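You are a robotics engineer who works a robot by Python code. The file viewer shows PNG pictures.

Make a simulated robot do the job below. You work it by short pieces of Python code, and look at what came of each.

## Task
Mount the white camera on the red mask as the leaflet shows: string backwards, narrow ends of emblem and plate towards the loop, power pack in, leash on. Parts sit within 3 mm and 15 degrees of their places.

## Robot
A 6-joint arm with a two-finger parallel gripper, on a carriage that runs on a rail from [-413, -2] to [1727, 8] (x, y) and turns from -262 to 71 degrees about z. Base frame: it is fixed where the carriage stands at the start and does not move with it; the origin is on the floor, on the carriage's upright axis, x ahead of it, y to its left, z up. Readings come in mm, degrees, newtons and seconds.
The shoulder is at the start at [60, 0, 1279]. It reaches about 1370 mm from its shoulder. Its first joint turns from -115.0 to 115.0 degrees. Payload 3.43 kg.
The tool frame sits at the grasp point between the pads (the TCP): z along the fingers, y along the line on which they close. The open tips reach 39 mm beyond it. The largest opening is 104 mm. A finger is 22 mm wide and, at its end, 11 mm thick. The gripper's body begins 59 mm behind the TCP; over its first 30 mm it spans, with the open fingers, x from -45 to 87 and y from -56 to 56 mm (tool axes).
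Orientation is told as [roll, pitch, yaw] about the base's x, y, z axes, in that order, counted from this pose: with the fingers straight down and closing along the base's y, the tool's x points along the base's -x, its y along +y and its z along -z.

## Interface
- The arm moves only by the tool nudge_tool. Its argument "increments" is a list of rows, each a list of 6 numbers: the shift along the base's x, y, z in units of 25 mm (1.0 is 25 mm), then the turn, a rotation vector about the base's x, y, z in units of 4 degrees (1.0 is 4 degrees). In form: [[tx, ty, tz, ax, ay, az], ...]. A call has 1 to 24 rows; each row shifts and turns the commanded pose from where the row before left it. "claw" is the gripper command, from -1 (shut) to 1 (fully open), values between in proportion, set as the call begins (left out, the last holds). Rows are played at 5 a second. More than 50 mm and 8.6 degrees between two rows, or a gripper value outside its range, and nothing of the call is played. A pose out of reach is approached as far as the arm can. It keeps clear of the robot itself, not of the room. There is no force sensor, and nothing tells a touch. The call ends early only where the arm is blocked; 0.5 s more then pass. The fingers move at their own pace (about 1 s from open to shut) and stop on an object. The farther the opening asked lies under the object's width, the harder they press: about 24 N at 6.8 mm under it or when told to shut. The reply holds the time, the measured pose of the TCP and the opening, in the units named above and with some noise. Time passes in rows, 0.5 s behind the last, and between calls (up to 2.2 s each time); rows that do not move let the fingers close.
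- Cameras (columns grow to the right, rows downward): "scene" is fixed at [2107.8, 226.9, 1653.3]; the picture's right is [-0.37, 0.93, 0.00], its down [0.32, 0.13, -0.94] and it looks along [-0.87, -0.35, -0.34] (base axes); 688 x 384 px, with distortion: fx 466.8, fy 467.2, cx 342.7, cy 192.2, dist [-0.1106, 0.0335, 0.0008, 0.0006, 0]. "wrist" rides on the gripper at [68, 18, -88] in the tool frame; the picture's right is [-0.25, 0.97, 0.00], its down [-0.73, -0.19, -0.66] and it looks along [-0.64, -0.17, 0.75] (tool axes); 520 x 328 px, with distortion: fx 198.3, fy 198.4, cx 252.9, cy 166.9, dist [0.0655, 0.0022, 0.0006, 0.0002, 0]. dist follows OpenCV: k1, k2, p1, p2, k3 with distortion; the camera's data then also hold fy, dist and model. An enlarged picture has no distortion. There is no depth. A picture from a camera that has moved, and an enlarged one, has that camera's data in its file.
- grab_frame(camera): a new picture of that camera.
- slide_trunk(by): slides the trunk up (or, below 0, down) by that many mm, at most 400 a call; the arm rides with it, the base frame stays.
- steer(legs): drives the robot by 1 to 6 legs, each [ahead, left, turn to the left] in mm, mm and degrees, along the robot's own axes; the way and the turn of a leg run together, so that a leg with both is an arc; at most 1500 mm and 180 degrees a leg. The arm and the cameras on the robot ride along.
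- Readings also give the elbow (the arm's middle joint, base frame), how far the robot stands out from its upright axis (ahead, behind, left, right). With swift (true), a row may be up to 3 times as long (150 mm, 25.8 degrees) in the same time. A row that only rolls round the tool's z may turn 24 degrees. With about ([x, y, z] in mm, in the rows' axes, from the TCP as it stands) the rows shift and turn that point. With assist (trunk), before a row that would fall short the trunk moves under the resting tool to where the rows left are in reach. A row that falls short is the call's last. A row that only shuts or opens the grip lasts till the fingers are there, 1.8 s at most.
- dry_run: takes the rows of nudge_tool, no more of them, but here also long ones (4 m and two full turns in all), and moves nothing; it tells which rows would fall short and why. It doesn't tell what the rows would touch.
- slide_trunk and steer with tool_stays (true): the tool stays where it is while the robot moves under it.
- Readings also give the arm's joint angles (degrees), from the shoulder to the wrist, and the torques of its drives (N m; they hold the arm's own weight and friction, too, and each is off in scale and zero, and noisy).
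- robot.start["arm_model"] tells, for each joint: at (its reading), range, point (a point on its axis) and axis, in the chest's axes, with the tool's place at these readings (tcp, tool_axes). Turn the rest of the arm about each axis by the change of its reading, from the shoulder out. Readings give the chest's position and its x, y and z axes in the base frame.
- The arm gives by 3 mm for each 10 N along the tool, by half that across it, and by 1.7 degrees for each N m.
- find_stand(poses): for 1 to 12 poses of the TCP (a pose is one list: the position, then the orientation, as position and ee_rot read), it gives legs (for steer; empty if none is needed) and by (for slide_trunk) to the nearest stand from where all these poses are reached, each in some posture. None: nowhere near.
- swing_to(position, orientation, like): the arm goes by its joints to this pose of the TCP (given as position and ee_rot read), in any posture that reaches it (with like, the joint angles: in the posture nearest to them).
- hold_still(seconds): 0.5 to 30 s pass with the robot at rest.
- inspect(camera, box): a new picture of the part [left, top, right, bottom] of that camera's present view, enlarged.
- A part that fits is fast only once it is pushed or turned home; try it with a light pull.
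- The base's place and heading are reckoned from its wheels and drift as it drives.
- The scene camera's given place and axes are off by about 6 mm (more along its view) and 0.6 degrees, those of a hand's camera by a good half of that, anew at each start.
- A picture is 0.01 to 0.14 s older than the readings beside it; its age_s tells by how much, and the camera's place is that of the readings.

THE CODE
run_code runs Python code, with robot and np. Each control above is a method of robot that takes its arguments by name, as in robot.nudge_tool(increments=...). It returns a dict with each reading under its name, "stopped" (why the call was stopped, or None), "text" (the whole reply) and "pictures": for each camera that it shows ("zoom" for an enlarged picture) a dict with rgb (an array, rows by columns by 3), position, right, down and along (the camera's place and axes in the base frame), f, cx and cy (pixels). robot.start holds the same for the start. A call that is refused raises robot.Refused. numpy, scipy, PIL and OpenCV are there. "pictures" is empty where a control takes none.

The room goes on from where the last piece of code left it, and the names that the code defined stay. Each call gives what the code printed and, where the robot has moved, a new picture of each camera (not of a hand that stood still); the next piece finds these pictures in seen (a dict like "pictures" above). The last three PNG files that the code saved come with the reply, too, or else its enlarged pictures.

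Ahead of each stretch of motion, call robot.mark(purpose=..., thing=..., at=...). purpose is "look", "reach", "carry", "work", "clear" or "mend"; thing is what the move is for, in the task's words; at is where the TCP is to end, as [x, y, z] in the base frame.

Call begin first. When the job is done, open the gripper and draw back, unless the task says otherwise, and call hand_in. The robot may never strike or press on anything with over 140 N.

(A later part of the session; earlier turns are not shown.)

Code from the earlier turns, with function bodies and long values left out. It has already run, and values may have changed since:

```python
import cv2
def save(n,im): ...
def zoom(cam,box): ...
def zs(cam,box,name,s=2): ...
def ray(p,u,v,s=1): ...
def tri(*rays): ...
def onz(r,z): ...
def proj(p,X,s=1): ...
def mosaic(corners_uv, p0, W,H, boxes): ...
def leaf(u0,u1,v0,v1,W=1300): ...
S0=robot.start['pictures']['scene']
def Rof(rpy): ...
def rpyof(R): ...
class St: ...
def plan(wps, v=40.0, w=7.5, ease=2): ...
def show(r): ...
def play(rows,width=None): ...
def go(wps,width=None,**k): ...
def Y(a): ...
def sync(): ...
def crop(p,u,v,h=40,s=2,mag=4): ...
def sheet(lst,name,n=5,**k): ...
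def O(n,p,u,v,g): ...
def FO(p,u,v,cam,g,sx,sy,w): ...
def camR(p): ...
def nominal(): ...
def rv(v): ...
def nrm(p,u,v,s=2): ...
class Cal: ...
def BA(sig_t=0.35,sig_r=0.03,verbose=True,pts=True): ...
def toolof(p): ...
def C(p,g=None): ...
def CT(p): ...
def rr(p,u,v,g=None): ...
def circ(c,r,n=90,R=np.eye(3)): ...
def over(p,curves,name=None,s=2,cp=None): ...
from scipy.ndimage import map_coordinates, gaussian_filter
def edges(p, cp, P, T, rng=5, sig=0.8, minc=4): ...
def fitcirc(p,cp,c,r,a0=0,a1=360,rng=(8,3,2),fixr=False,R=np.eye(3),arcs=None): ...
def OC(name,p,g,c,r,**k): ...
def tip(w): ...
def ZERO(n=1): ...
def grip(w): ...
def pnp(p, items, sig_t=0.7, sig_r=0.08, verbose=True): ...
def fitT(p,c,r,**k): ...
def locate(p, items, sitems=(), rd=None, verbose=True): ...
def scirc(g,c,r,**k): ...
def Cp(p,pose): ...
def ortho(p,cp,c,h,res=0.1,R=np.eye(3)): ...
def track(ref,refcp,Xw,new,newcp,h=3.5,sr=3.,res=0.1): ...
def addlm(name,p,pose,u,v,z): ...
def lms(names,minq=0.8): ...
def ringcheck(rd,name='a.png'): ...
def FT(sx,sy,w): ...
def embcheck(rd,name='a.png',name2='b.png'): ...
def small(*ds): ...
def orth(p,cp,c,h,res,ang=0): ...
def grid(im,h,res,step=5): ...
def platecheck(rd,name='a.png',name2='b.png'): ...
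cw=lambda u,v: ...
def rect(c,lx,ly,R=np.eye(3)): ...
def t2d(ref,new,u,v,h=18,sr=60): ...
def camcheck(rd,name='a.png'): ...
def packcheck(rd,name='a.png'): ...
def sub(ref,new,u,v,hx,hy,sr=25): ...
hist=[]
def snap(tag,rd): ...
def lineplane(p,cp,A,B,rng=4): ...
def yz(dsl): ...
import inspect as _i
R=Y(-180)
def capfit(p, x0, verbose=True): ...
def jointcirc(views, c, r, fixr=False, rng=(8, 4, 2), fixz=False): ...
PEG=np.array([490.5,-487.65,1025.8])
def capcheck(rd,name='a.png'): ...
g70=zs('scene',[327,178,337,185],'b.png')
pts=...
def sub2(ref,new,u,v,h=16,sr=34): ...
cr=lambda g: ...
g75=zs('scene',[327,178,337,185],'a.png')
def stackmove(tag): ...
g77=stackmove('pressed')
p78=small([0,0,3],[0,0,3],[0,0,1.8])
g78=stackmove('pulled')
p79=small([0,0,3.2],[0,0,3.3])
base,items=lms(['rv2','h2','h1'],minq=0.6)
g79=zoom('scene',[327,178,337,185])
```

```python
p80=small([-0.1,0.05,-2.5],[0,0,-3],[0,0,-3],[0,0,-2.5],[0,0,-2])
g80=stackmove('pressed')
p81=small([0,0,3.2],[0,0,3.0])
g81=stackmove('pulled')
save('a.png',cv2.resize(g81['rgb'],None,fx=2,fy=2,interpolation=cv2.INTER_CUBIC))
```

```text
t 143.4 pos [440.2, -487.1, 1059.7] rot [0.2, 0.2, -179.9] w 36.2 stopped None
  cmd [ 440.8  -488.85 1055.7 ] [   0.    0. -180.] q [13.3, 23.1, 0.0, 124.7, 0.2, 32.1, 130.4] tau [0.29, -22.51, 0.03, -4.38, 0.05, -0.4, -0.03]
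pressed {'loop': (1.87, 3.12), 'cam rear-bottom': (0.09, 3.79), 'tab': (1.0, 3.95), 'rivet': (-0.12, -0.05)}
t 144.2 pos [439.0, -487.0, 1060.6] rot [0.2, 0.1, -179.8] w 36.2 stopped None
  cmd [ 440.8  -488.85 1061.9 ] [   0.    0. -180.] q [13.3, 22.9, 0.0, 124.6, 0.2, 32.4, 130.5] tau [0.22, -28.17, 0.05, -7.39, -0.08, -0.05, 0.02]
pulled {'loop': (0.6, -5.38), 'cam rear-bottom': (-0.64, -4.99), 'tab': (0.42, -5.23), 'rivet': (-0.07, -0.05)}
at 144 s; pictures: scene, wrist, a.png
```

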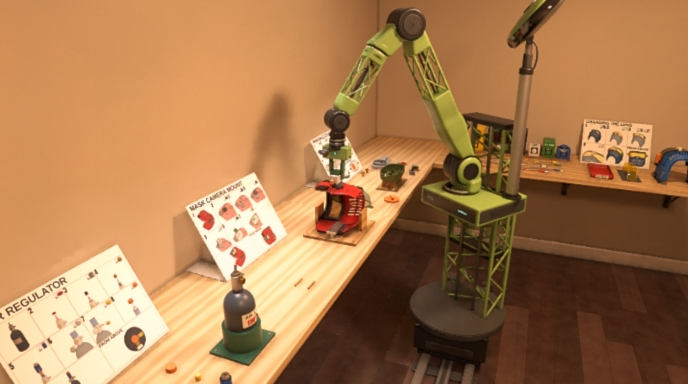

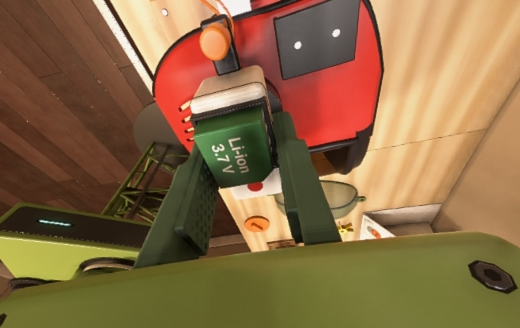

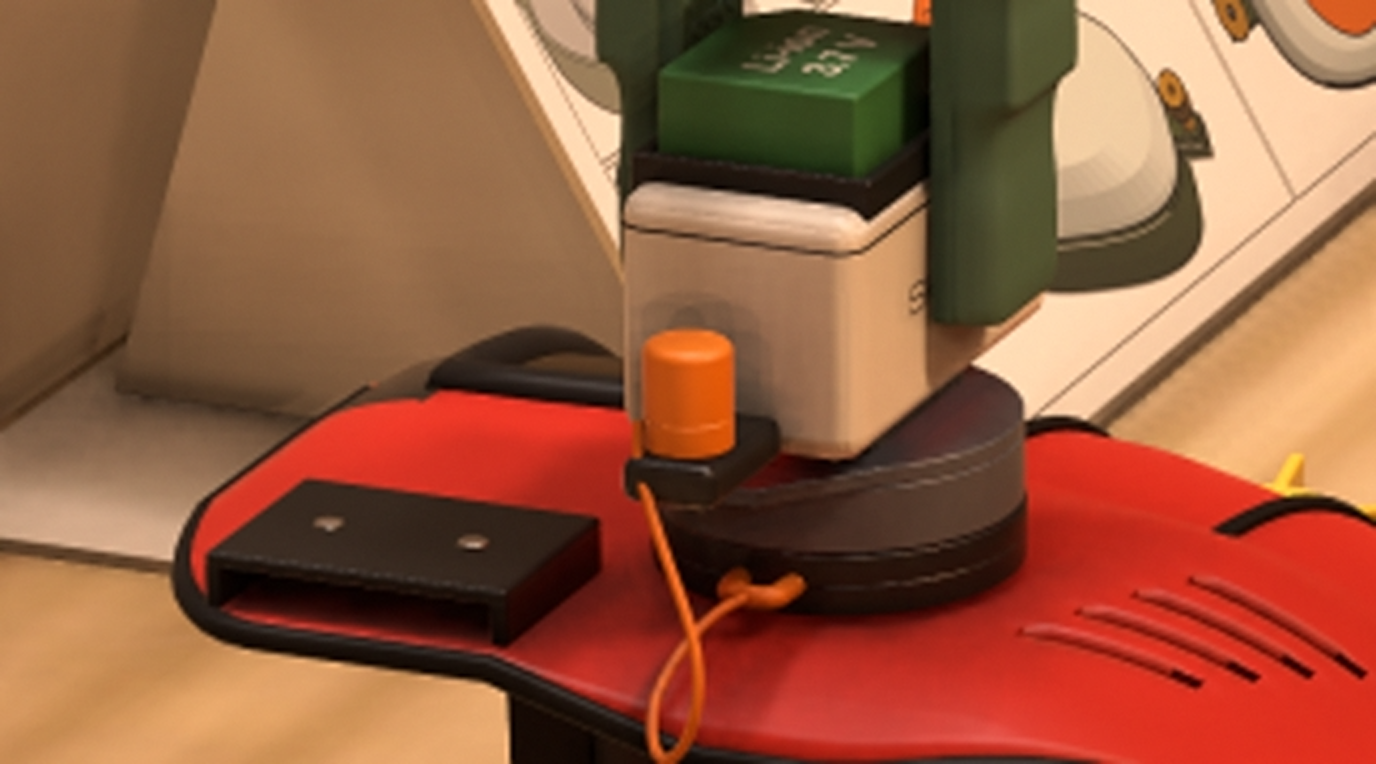

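```python
robot.mark(purpose='mend',thing='ring',at=[438.6,-487.6,1024.5])
p82=small([0,0,-2.4])
p83=grip(60)
rows=plan([([440.6,-488.9,1026.5],R)],v=10,ease=2)
print(len(rows),robot.dry_run(increments=rows)['text'])
p84=play(rows)
base,items=lms(['rv2','h2','h1'],minq=0.6); pose84=locate(base,items,rd=p84)
g84=stackmove('at ring')
over(g84,[[pose84[0]+pose84[1]@FT(1,1,60)],[pose84[0]+pose84[1]@FT(1,-1,60)]],'a.png')
w84=zs('wrist',[150,20,370,200],'b.png')
```

```text
t 144.7 pos [439.1, -487.7, 1059.2] rot [0.1, 0.1, -179.8] w 36.2 stopped None
  cmd [ 440.8  -488.85 1059.5 ] [   0.    0. -180.] q [13.4, 23.1, 0.0, 124.6, 0.3, 32.4, 130.4] tau [0.52, -27.82, 0.31, -7.55, -0.15, -0.76, 0.11]
t 145.2 pos [440.5, -488.5, 1058.6] rot [-0.2, 0.1, -179.8] w 59.6 stopped None
  cmd [ 440.8  -488.85 1059.5 ] [   0.    0. -180.] q [13.4, 23.2, 0.0, 124.6, 0.3, 32.3, 130.3] tau [0.25, -28.09, 0.23, -6.66, -0.1, -0.13, 0.03]
6 every row is in reach
t 146.7 pos [438.5, -487.3, 1026.0] rot [-0.1, 0.1, -179.8] w 59.6 stopped None
  cmd [ 440.6 -488.9 1026.5] [   0.    0. -180.] q [13.4, 25.5, 0.0, 126.1, 0.3, 28.4, 130.3] tau [0.28, -29.1, 0.17, -6.39, -0.01, -0.11, -0.04]
locate [ 438.69 -487.79 1026.05] d [ 0.   -0.23 -0.09 -0.    0.   -0.01] res [-0.2  0.1  0.2 -0.4  0.1  0.3] sd [0.19 0.14 0.4 ]
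at ring {'loop': (-2.01, 2.72), 'cam rear-bottom': (-3.35, 2.86), 'tab': (-3.0, 2.89), 'rivet': (-0.15, -0.09)}
at 147 s; pictures: scene, wrist, a.png, b.png
```

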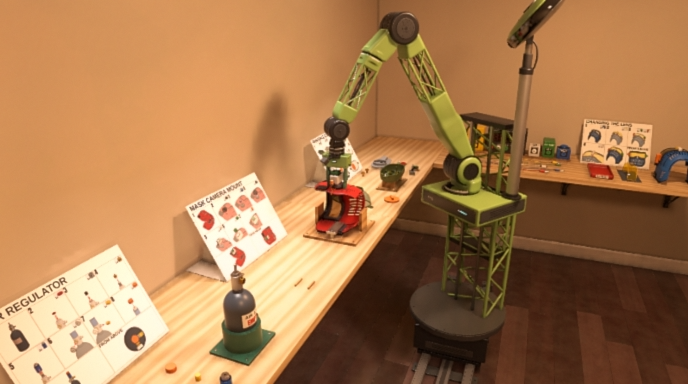

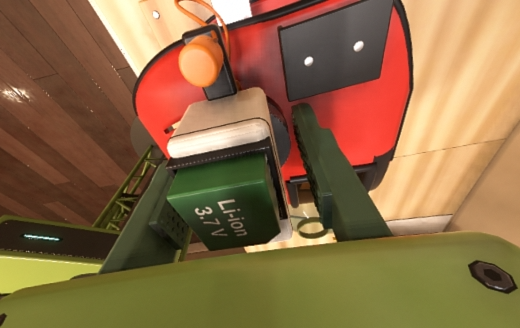

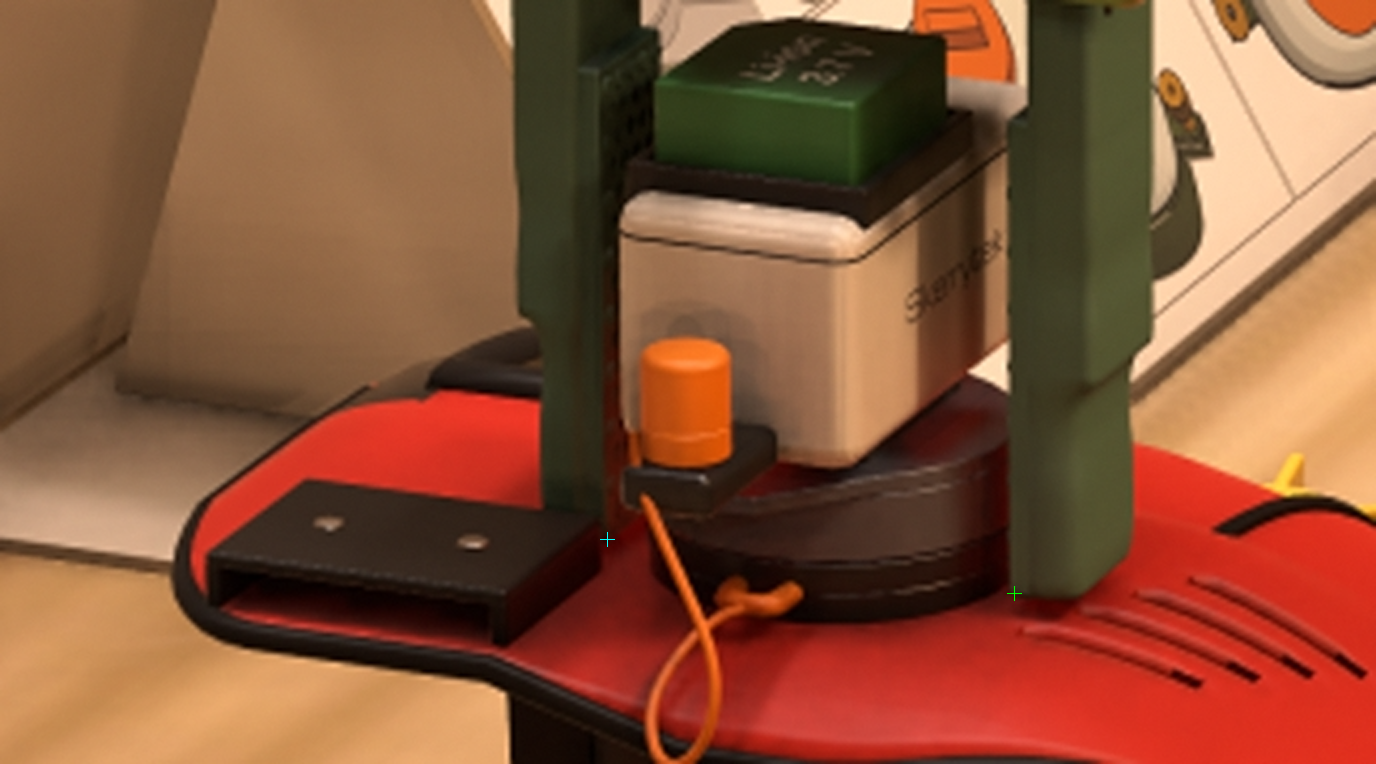

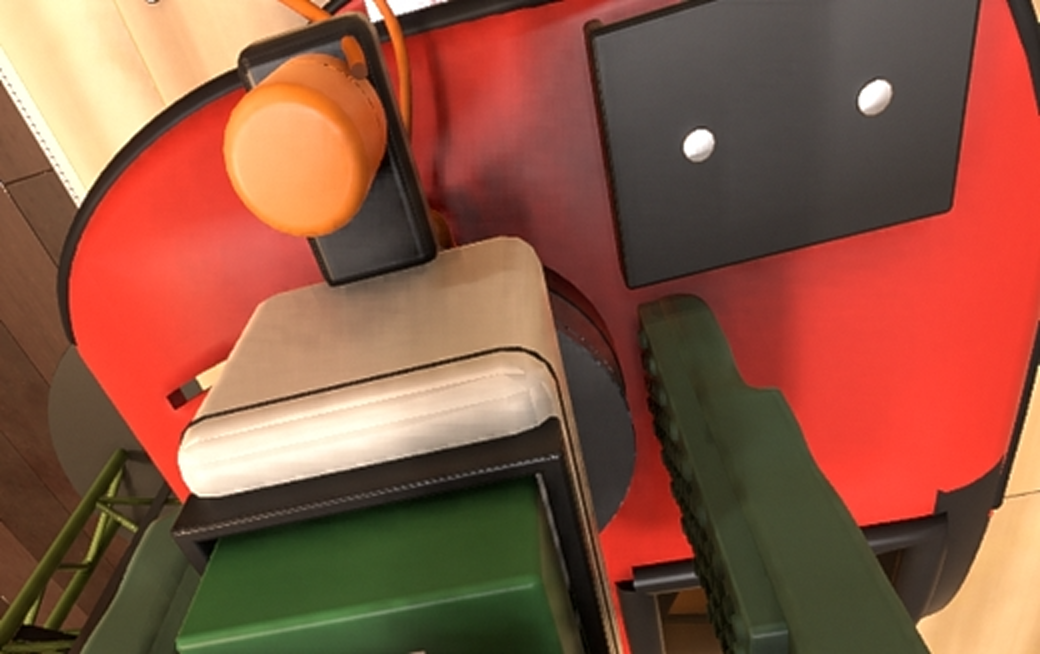

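```python
p85=small([0,0,-1.2])
p86=grip(45)
g86=stackmove('gripped')
p87=small([0,0,-2],[0,0,-2],[0,0,-1.6],[0,0,0])
g87=stackmove('pressed')
save('a.png',cv2.resize(g87['rgb'],None,fx=2,fy=2,interpolation=cv2.INTER_CUBIC))
```

```text
t 147.0 pos [440.1, -488.5, 1023.9] rot [-0.2, 0.1, -179.8] w 59.6 stopped None
  cmd [ 440.6 -488.9 1025.3] [   0.    0. -180.] q [13.4, 25.6, 0.0, 126.2, 0.3, 28.3, 130.3] tau [0.42, -29.39, -0.02, -6.2, 0.0, -0.04, 0.01]
t 147.6 pos [440.1, -488.4, 1023.7] rot [-0.2, 0.1, -179.8] w 52.8 stopped None
  cmd [ 440.6 -488.9 1025.3] [   0.    0. -180.] q [13.4, 25.6, 0.0, 126.2, 0.3, 28.3, 130.3] tau [0.54, -29.11, 0.35, -6.61, -0.03, 0.08, -0.02]
gripped {'loop': (-0.44, 2.29), 'cam rear-bottom': (-3.66, 2.91), 'tab': (-2.77, 2.61), 'rivet': (-0.12, -0.09)}
t 148.5 pos [439.7, -488.3, 1024.0] rot [-0.1, 0.1, -179.8] w 52.8 stopped None
  cmd [ 440.6 -488.9 1019.7] [   0.    0. -180.] q [13.4, 25.7, 0.0, 126.2, 0.3, 28.2, 130.3] tau [0.34, -22.71, 0.1, -3.39, -0.03, -0.17, 0.01]
pressed {'loop': (-0.16, 0.04), 'cam rear-bottom': (-0.59, 0.1), 'tab': (-0.94, -0.05), 'rivet': (-0.15, -0.08)}
at 149 s; pictures: scene, wrist, a.png
```

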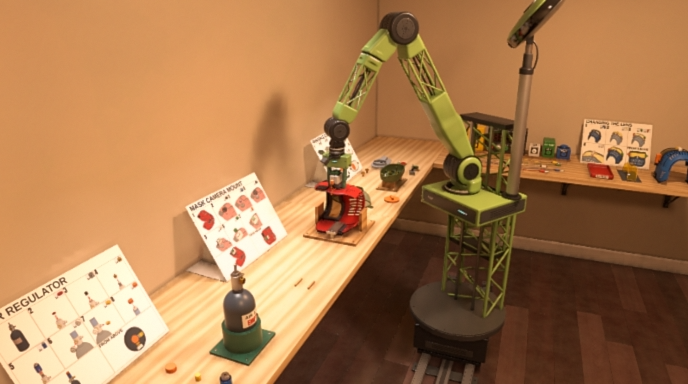

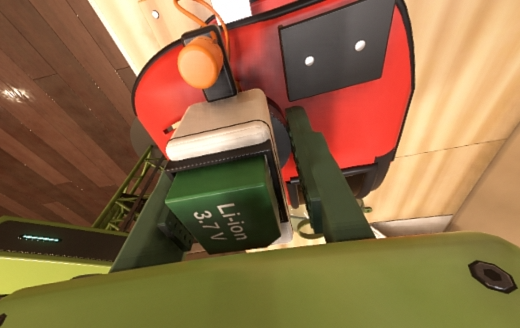

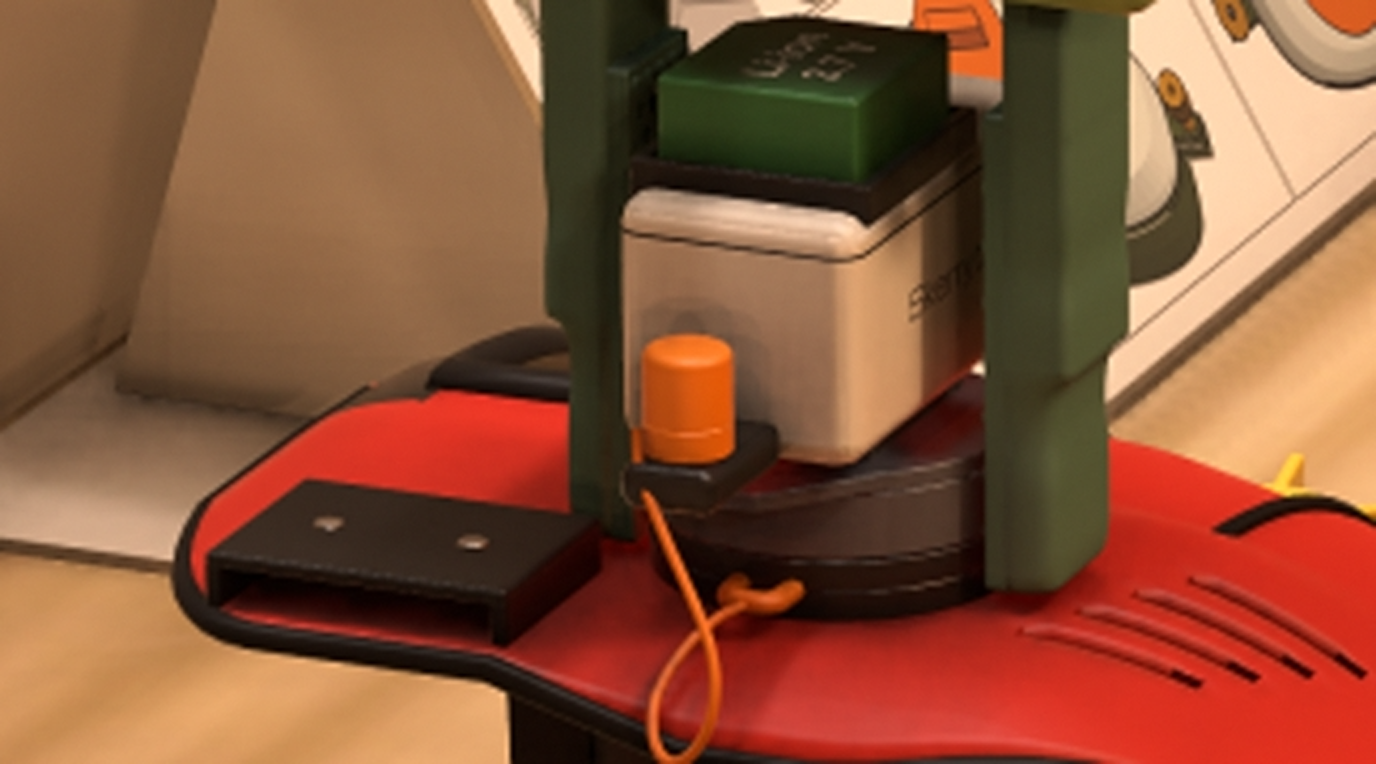

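```python
p88=small([0,0,3.8],[0,0,3.6])
g88=stackmove('pulled')
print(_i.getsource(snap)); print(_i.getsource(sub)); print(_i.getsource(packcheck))
print(type(hist),len(hist))
try:
    for h in hist: print([type(x).__name__ if not isinstance(x,str) else x for x in h] if isinstance(h,(list,tuple)) else h if isinstance(h,str) else type(h))
except Exception as e: print(e)
for k,v in list(globals().items()):
    if isinstance(v,dict) and 'rgb' in v and 'f' in v and np.linalg.norm(np.array(v['position'])-S0['position'])<1 and (k[0] in 'gz'): print(k,round(v['f']),round(v['cx']),round(v['cy']),end=' | ')
```

```text
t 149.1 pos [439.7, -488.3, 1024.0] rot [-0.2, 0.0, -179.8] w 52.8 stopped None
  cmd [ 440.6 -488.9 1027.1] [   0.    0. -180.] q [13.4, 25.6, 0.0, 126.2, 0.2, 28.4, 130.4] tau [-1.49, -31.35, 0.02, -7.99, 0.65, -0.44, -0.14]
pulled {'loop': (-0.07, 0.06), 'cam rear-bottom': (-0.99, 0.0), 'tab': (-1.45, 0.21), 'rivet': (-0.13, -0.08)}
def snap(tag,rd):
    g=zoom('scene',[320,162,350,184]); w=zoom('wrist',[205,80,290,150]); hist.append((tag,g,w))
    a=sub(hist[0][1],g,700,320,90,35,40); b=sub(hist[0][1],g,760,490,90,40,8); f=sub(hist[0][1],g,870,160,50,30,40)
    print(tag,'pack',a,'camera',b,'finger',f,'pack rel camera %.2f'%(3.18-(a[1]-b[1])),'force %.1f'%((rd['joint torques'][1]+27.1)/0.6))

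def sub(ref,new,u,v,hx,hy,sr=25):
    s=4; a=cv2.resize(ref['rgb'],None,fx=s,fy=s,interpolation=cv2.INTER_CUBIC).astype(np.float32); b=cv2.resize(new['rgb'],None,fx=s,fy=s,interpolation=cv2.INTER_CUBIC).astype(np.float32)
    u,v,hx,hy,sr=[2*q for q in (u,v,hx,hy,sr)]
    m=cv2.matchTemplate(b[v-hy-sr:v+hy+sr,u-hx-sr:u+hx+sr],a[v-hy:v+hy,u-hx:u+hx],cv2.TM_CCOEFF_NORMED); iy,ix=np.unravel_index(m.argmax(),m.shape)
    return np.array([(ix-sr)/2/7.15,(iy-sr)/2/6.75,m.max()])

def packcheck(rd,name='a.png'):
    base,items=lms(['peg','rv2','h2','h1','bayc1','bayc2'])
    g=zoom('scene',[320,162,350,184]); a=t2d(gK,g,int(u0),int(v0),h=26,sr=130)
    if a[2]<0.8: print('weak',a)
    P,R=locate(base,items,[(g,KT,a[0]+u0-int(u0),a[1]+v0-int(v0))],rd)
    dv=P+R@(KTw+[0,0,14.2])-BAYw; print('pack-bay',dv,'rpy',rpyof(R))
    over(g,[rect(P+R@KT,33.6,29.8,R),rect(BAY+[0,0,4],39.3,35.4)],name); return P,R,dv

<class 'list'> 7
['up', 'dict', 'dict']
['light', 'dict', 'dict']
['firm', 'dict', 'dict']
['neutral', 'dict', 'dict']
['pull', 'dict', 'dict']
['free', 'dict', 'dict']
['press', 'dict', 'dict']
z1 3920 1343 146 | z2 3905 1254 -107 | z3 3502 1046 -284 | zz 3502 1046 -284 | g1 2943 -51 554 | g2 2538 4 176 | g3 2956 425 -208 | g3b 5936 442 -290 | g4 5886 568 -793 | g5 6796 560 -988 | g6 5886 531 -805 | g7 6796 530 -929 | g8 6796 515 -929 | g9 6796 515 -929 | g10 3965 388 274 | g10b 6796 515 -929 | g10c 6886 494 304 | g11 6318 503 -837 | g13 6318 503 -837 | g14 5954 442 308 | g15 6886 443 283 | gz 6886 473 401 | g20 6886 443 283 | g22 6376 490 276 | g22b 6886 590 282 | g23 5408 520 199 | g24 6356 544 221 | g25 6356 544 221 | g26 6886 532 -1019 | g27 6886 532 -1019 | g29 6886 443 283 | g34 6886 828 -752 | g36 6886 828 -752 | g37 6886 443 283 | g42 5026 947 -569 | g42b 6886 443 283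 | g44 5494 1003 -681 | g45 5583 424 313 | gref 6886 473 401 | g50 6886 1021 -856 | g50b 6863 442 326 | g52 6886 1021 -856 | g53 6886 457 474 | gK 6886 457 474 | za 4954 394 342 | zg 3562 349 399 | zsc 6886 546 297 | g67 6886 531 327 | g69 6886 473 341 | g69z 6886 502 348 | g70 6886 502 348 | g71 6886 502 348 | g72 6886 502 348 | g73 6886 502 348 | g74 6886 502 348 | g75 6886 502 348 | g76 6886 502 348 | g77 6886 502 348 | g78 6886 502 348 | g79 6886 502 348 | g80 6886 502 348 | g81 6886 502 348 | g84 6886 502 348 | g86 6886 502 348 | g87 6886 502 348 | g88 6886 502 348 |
at 149 s; pictures: scene, wrist, 677_zoom.png
```

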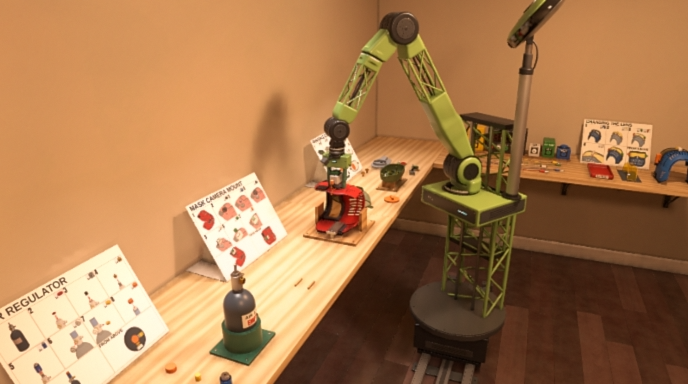

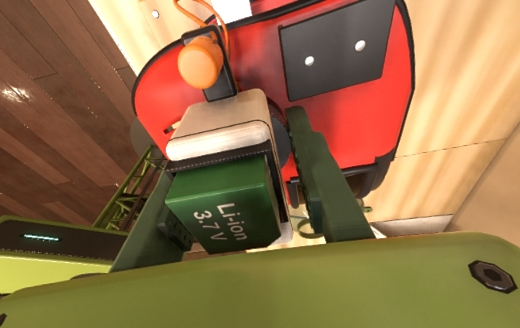

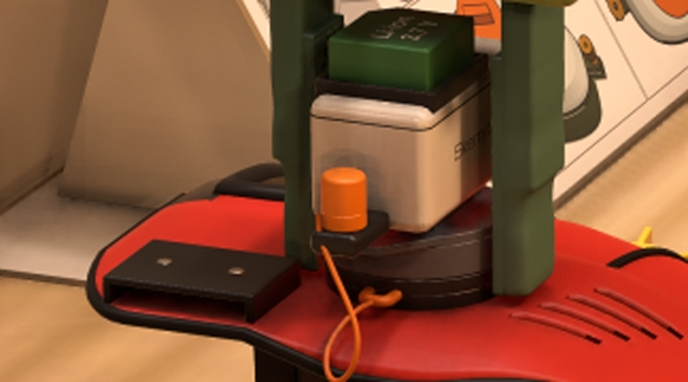

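```python
gn=zoom('scene',[320,162,350,184])
H=[(t,g) for t,g,w in hist]+[('now',gn)]
ref=hist[5][1]
save('a.png',cv2.resize(ref['rgb'],None,fx=2,fy=2,interpolation=cv2.INTER_CUBIC))
cr=lambda g: cv2.resize(g['rgb'][120:240,280:460],None,fx=2.5,fy=2.5,interpolation=cv2.INTER_CUBIC)
save('b.png',np.vstack([np.hstack([cr(g) for t,g in H[:3]]),np.hstack([cr(g) for t,g in H[3:6]]),np.hstack([cr(H[6][1]),cr(H[7][1]),cr(H[7][1])])]))
```

```text
at 149 s; pictures: a.png, b.png
```

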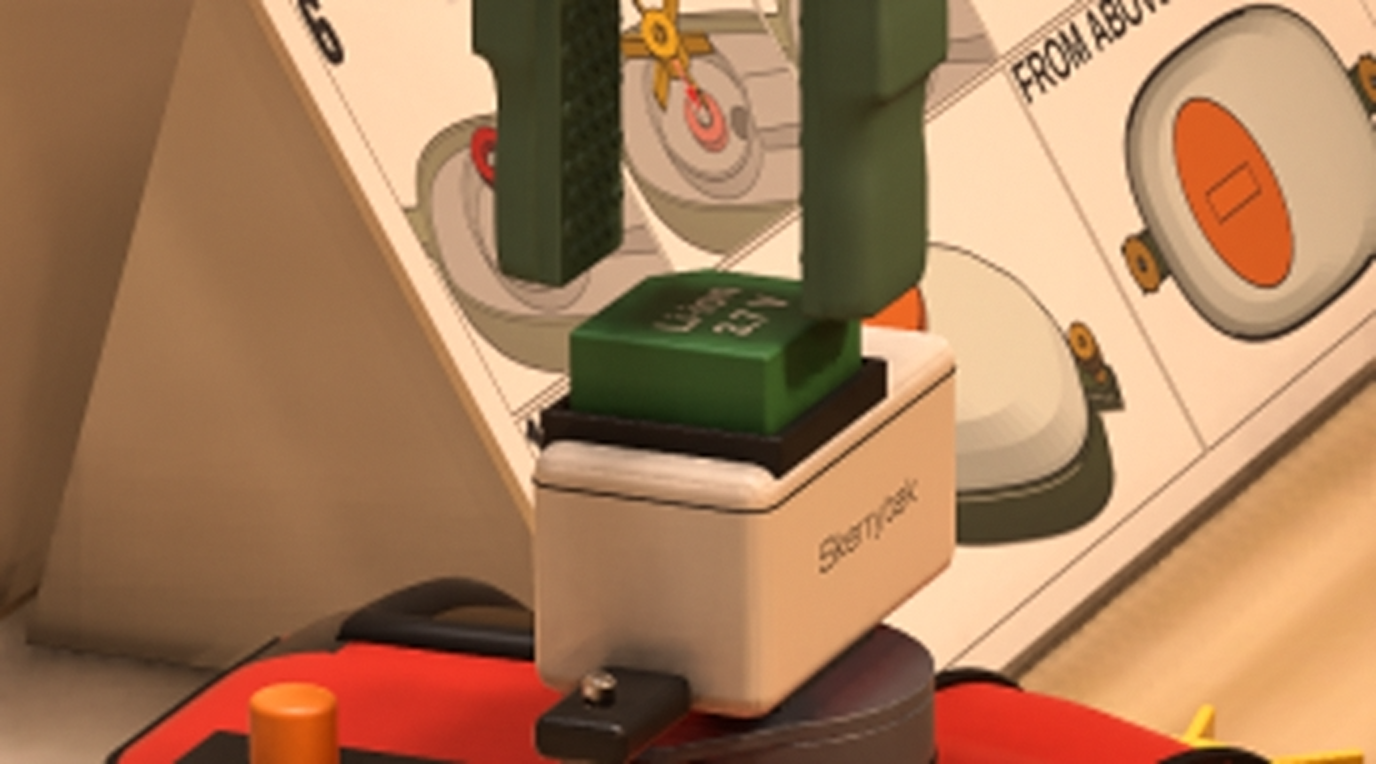

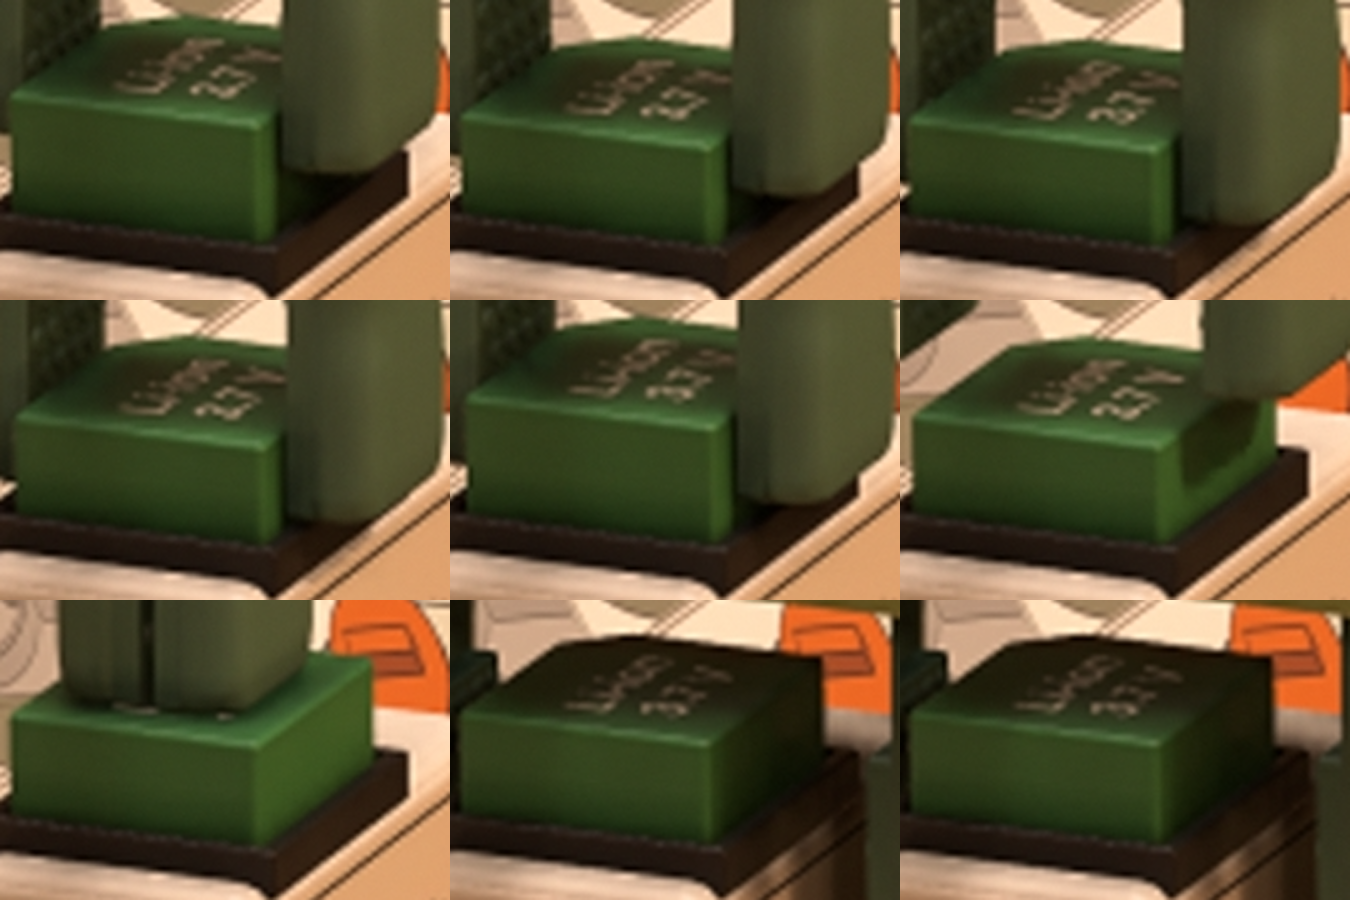

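```python
def edgepos(g,u,v,du,dv,L=14,W=10,chan=None):
    im=gaussian_filter(g['rgb'].astype(float),(0.6,0.6,0))
    s=np.arange(-L,L+.01,0.25); t=np.arange(-W,W+1,2.)
    n=np.array([du,dv],float); n/=np.linalg.norm(n); tt=np.array([-n[1],n[0]])
    q=np.array([u,v])+s[:,None,None]*n+t[None,:,None]*tt; q=(q+0.5)/2-0.5
    pr=np.stack([map_coordinates(im[...,c],[q[...,1],q[...,0]],order=3) for c in range(3)],-1).mean(1)
    if chan=='dark':
        y=-pr.sum(1); y=y-np.percentile(y,60)
    elif chan=='bright':
        y=pr.sum(1); y=y-np.percentile(y,60)
    else: y=np.linalg.norm(np.gradient(pr,axis=0),axis=1)
    k=y.argmax(); a=slice(max(0,k-10),k+11); w=np.maximum(y[a]-0.5*y[k],0)
    return round(float((s[a]*w).sum()/w.sum()),2)
E={'pack left':(571,375,1,0,{}),'pack top-front':(660,345,-0.11,1,{}),'pack ridge':(750,357,-0.11,1,{'chan':'bright'}),'pack far':(740,273,-0.1,1,{'W':8,'L':8}),'pack right':(862,335,1,0,{'W':6,'L':10}),
   'cam seam':(640,498,-0.13,1,{'chan':'dark','W':40}),'cam left':(537,530,1,0,{'W':14}),'frame/cam':(660,452,-0.13,1,{'W':30})}
for t,g in H: print('%-8s'%t,{k:edgepos(g,*e[:4],**e[4]) for k,e in E.items()})
```

```text
up       {'pack left': -2.4, 'pack top-front': -13.42, 'pack ridge': -13.89, 'pack far': 3.73, 'pack right': -9.4, 'cam seam': 0.42, 'cam left': -7.68, 'frame/cam': 0.19}
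light    {'pack left': -2.4, 'pack top-front': 1.86, 'pack ridge': -3.57, 'pack far': -0.24, 'pack right': -6.58, 'cam seam': 0.99, 'cam left': -4.31, 'frame/cam': 0.78}
firm     {'pack left': -6.3, 'pack top-front': -12.82, 'pack ridge': 0.09, 'pack far': 2.4, 'pack right': -8.97, 'cam seam': 2.49, 'cam left': -7.69, 'frame/cam': 2.08}
neutral  {'pack left': -9.86, 'pack top-front': 1.17, 'pack ridge': -4.04, 'pack far': -1.55, 'pack right': -7.06, 'cam seam': 1.01, 'cam left': -7.75, 'frame/cam': 0.78}
pull     {'pack left': 2.09, 'pack top-front': -13.04, 'pack ridge': -13.75, 'pack far': 3.36, 'pack right': -7.9, 'cam seam': 0.41, 'cam left': -7.65, 'frame/cam': 0.2}
free     {'pack left': -1.93, 'pack top-front': 0.35, 'pack ridge': -4.33, 'pack far': -0.87, 'pack right': -1.11, 'cam seam': 0.5, 'cam left': -7.64, 'frame/cam': 0.26}
press    {'pack left': -2.76, 'pack top-front': -7.58, 'pack ridge': -4.16, 'pack far': -5.59, 'pack right': -4.23, 'cam seam': 2.52, 'cam left': -7.78, 'frame/cam': 2.21}
now      {'pack left': -3.21, 'pack top-front': -7.19, 'pack ridge': -5.26, 'pack far': -2.0, 'pack right': -2.52, 'cam seam': 0.55, 'cam left': -4.75, 'frame/cam': 0.31}
at 149 s; pictures: none, as the robot has not moved
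```

```python
def hp(g,s=4):
    r=g['rgb'][...,0].astype(np.float32); r=np.log(r+10); r=gaussian_filter(r,0.8)-gaussian_filter(r,3.5)
    return cv2.resize(r,None,fx=s,fy=s,interpolation=cv2.INTER_CUBIC)
def trk(ref,new,u,v,hx,hy,sr=26):
    a,b=hp(ref),hp(new); ox=(new['cx']-ref['cx']); oy=(new['cy']-ref['cy'])
    u,v,hx,hy,sr=[2*q for q in (u,v,hx,hy,sr)]; u2=int(round(u+4*ox)); v2=int(round(v+4*oy)); y0=max(0,v2-hy-sr)
    m=cv2.matchTemplate(b[y0:v2+hy+sr,u2-hx-sr:u2+hx+sr],a[v-hy:v+hy,u-hx:u+hx],cv2.TM_CCOEFF_NORMED); iy,ix=np.unravel_index(m.argmax(),m.shape)
    return np.round([(ix-sr+u2-u-4*ox)/2/7.3,(y0+iy+hy-v-4*oy)/2/6.85,m.max()],2)
for t,g in H+[('g75',g75),('g87',g87)]:
    a=trk(ref,g,715,314,55,18); b=trk(ref,g,760,495,40,25,8)
    print('%-8s'%t,'text',a,'camera corner',b,'rel',(a-b)[:2].round(2))
```

```text
up       text [-0.27 -2.48  0.98] camera corner [0. 0. 1.] rel [-0.27 -2.48]
light    text [-0.21  0.07  0.96] camera corner [0.21 0.07 0.98] rel [-0.42  0.  ]
firm     text [-0.41  0.51  0.9 ] camera corner [-0.14  0.22  0.97] rel [-0.27  0.29]
neutral  text [0.27 0.   0.99] camera corner [0.   0.07 0.99] rel [ 0.27 -0.07]
pull     text [ 0.34 -2.26  0.86] camera corner [0. 0. 1.] rel [ 0.34 -2.26]
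free     text [0. 0. 1.] camera corner [0. 0. 1.] rel [0. 0.]
press    text [-0.27  2.92  0.27] camera corner [-0.14  0.22  0.97] rel [-0.13  2.7 ]
now      text [-0.21 -0.36  0.84] camera corner [-0.07  0.    0.99] rel [-0.14 -0.36]
g75      text [-0.51  0.18  0.92] camera corner [-0.58  0.47  0.97] rel [ 0.07 -0.29]
g87      text [-0.16 -0.34  0.97] camera corner [0.04 0.03 0.97] rel [-0.2  -0.37]
at 149 s; pictures: none, as the robot has not moved
```

```python
robot.mark(purpose='clear',thing='white camera on the red mask',at=[440,-470,1210])
p89=grip(62)
g89=stackmove('released')
rows=plan([([440.6,-488.9,1125],R),([440.6,-470,1210],R)],v=30,ease=3)
print(len(rows),robot.dry_run(increments=rows)['text'])
if p89['gripper_width']>58:
    p90=play(rows)
    g90=stackmove('final')
    print('pack',trk(ref,g90,715,314,55,18),trk(ref,g90,760,495,40,25,8))
    gf=zs('scene',[316,166,356,198],'a.png')
    wf=zs('wrist',[190,20,320,130],'b.png')
    gw=zs('scene',[180,110,440,300],'c.png')
```

```text
t 149.7 pos [439.7, -488.7, 1025.4] rot [-0.1, 0.0, -179.8] w 61.6 stopped None
  cmd [ 440.6 -488.9 1027.1] [   0.    0. -180.] q [13.3, 25.6, 0.0, 126.0, 0.1, 28.6, 130.5] tau [0.51, -29.26, 0.11, -6.41, 0.02, -0.06, -0.03]
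released {'loop': (-0.13, 0.04), 'cam rear-bottom': (-1.12, -0.02), 'tab': (-1.42, 0.28), 'rivet': (-0.15, -0.09)}
10 every row is in reach
t 152.1 pos [439.3, -470.5, 1208.6] rot [-0.1, 0.0, -179.8] w 61.6 stopped None
  cmd [ 440.6 -470.  1210. ] [   0.    0. -180.] q [12.1, 13.1, 0.0, 116.7, 0.1, 50.4, 131.8] tau [0.4, -21.73, -0.03, -9.33, 0.03, 0.06, -0.02]
final {'loop': (-0.06, 0.05), 'cam rear-bottom': (-0.7, 0.07), 'tab': (-1.45, 0.29), 'rivet': (-0.1, -0.03)}
pack [-0.23 -0.34  0.98] [-0.1   0.03  0.97]
at 152 s; pictures: scene, wrist, a.png, b.png, c.png
```

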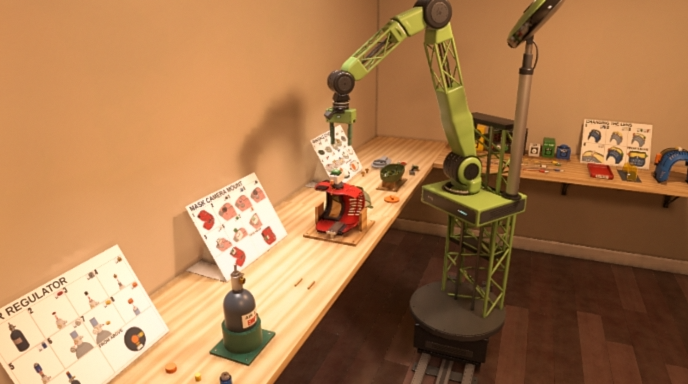

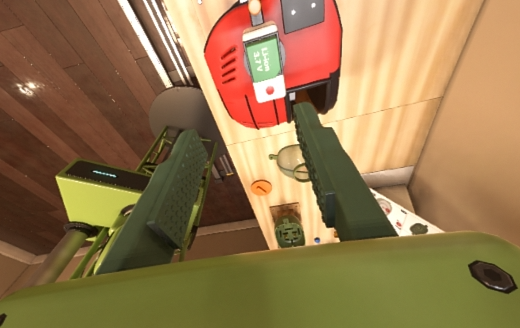

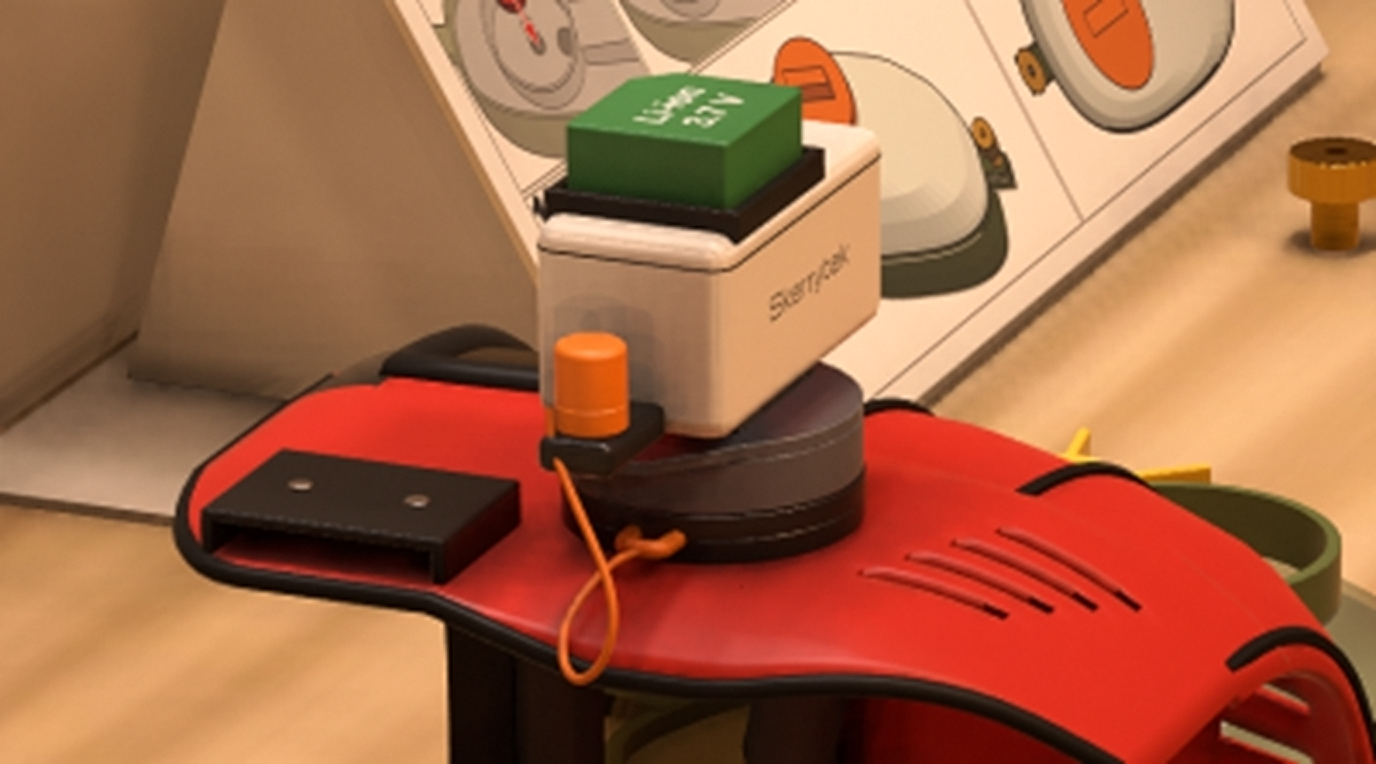

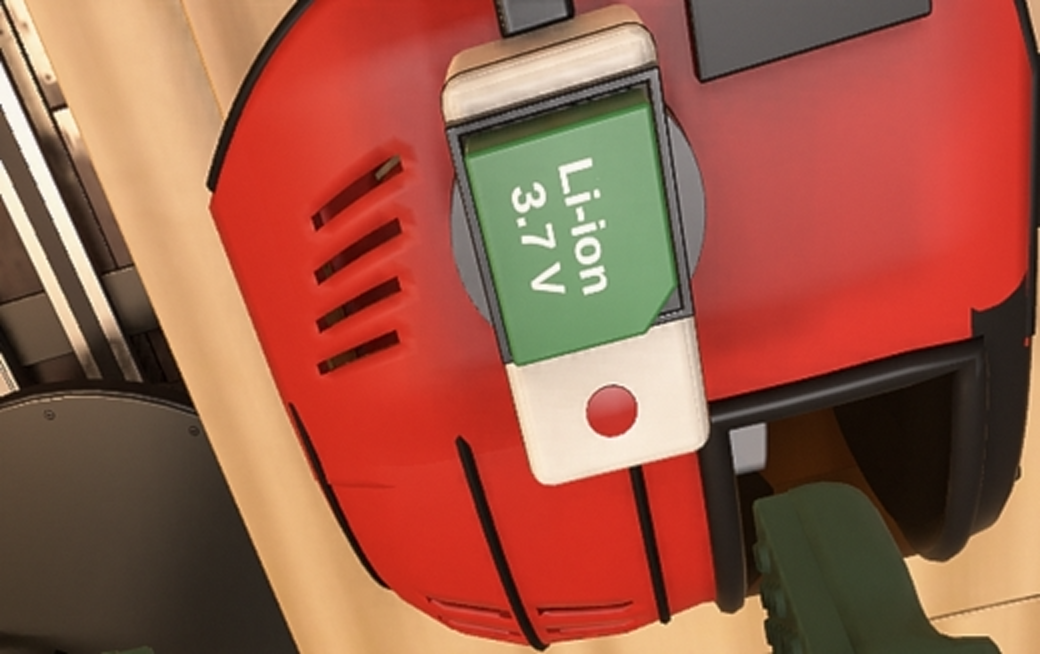

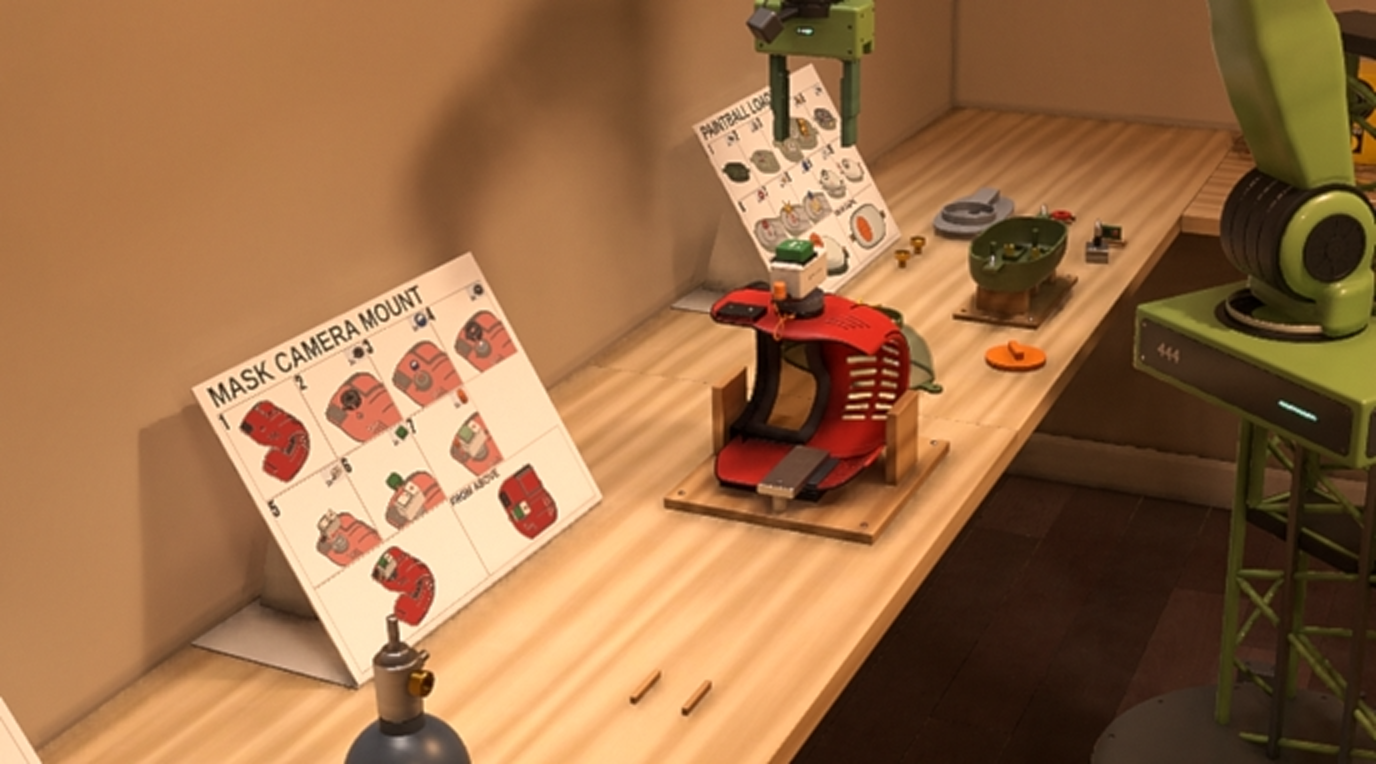

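```python
s1=robot.grab_frame(camera='scene')['pictures']['scene']
a0=S0['rgb'].astype(float); a1=s1['rgb'].astype(float)
df=np.clip(np.abs(gaussian_filter(a0,(1,1,0))-gaussian_filter(a1,(1,1,0))).max(2)*4,0,255).astype(np.uint8)
save('a.png',np.vstack([np.hstack([S0['rgb'],s1['rgb']]),np.hstack([np.stack([df]*3,-1),np.stack([df]*3,-1)*0])]))
gq=zoom('scene',[327,178,337,185])
over(gq,[circ(PEG+[-0.3,-0.3,0],6.24),circ(PEG+[-0.3,-0.3,14.3],4.94)],'b.png')
wq=zs('wrist',[225,0,300,47],'c.png')
```

```text
at 152 s; pictures: a.png, b.png, c.png
```

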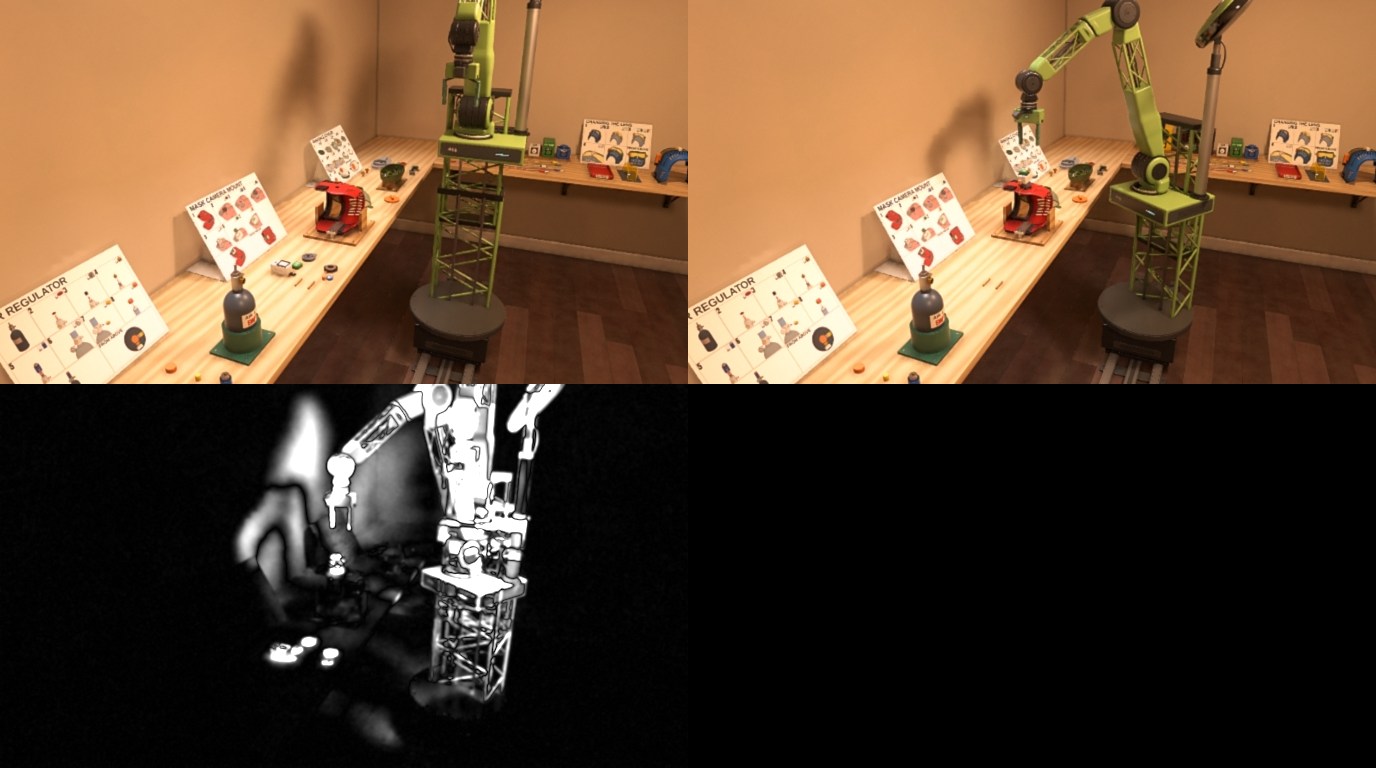

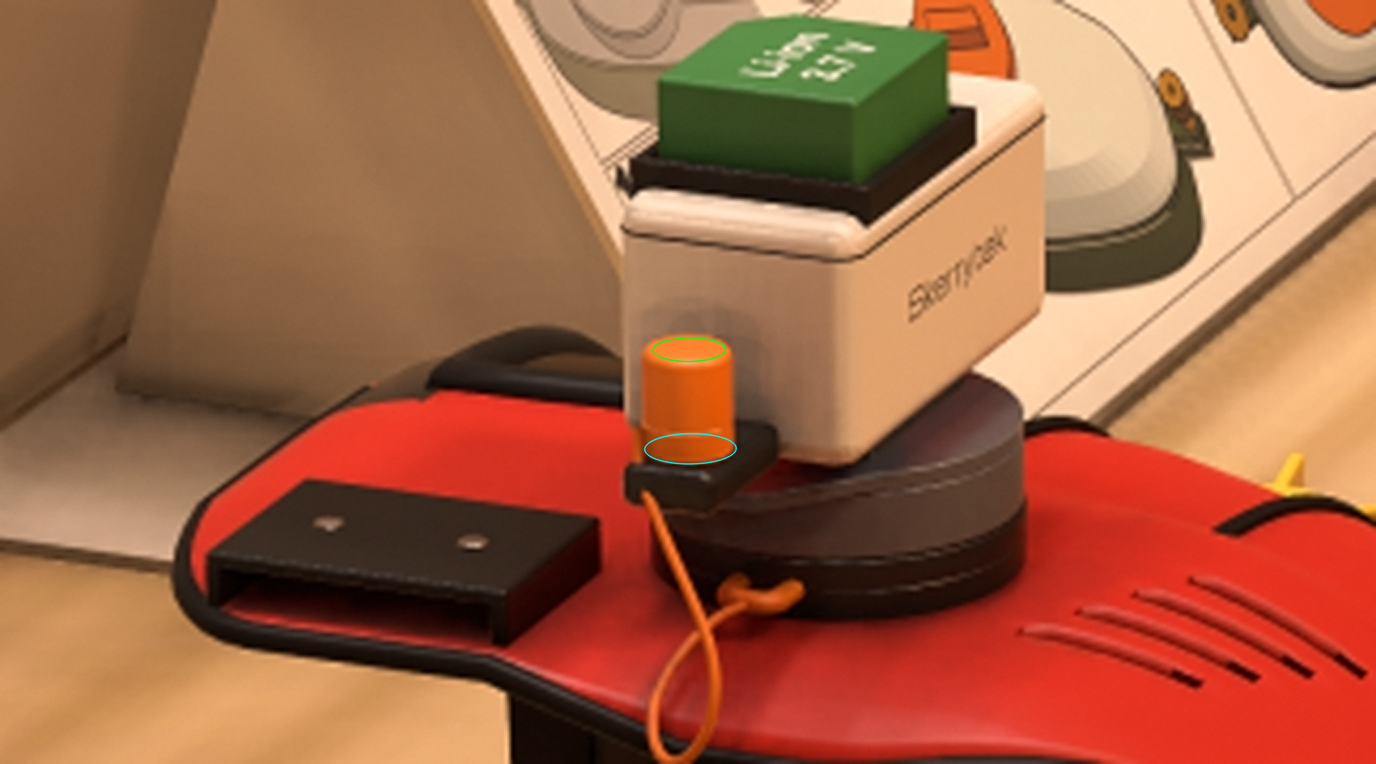

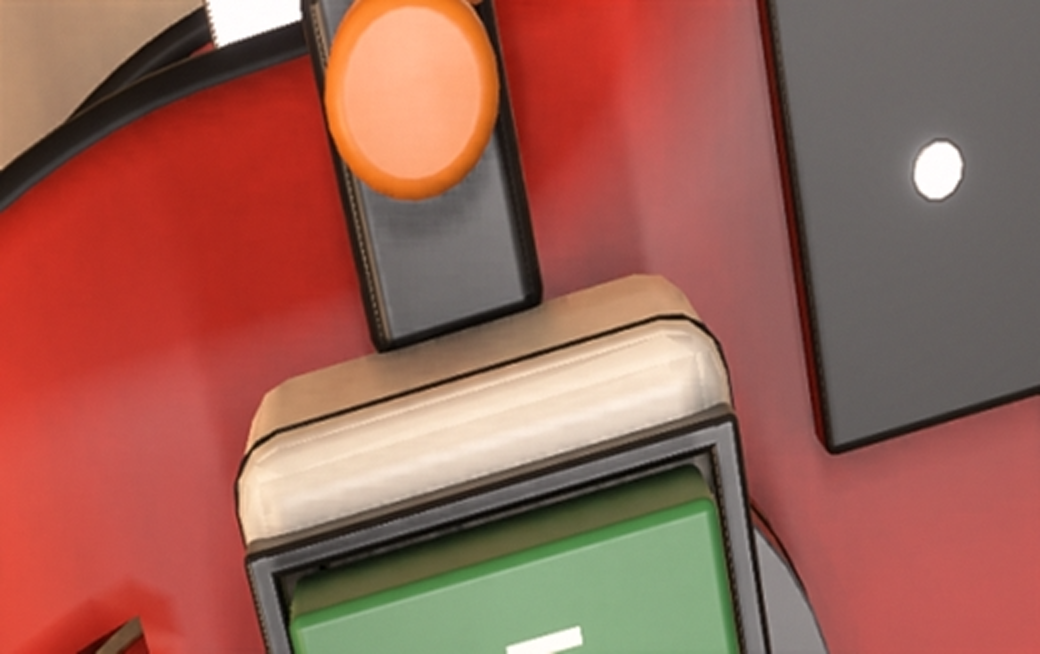

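Request:
hand_in()

```text
Handed in.
```

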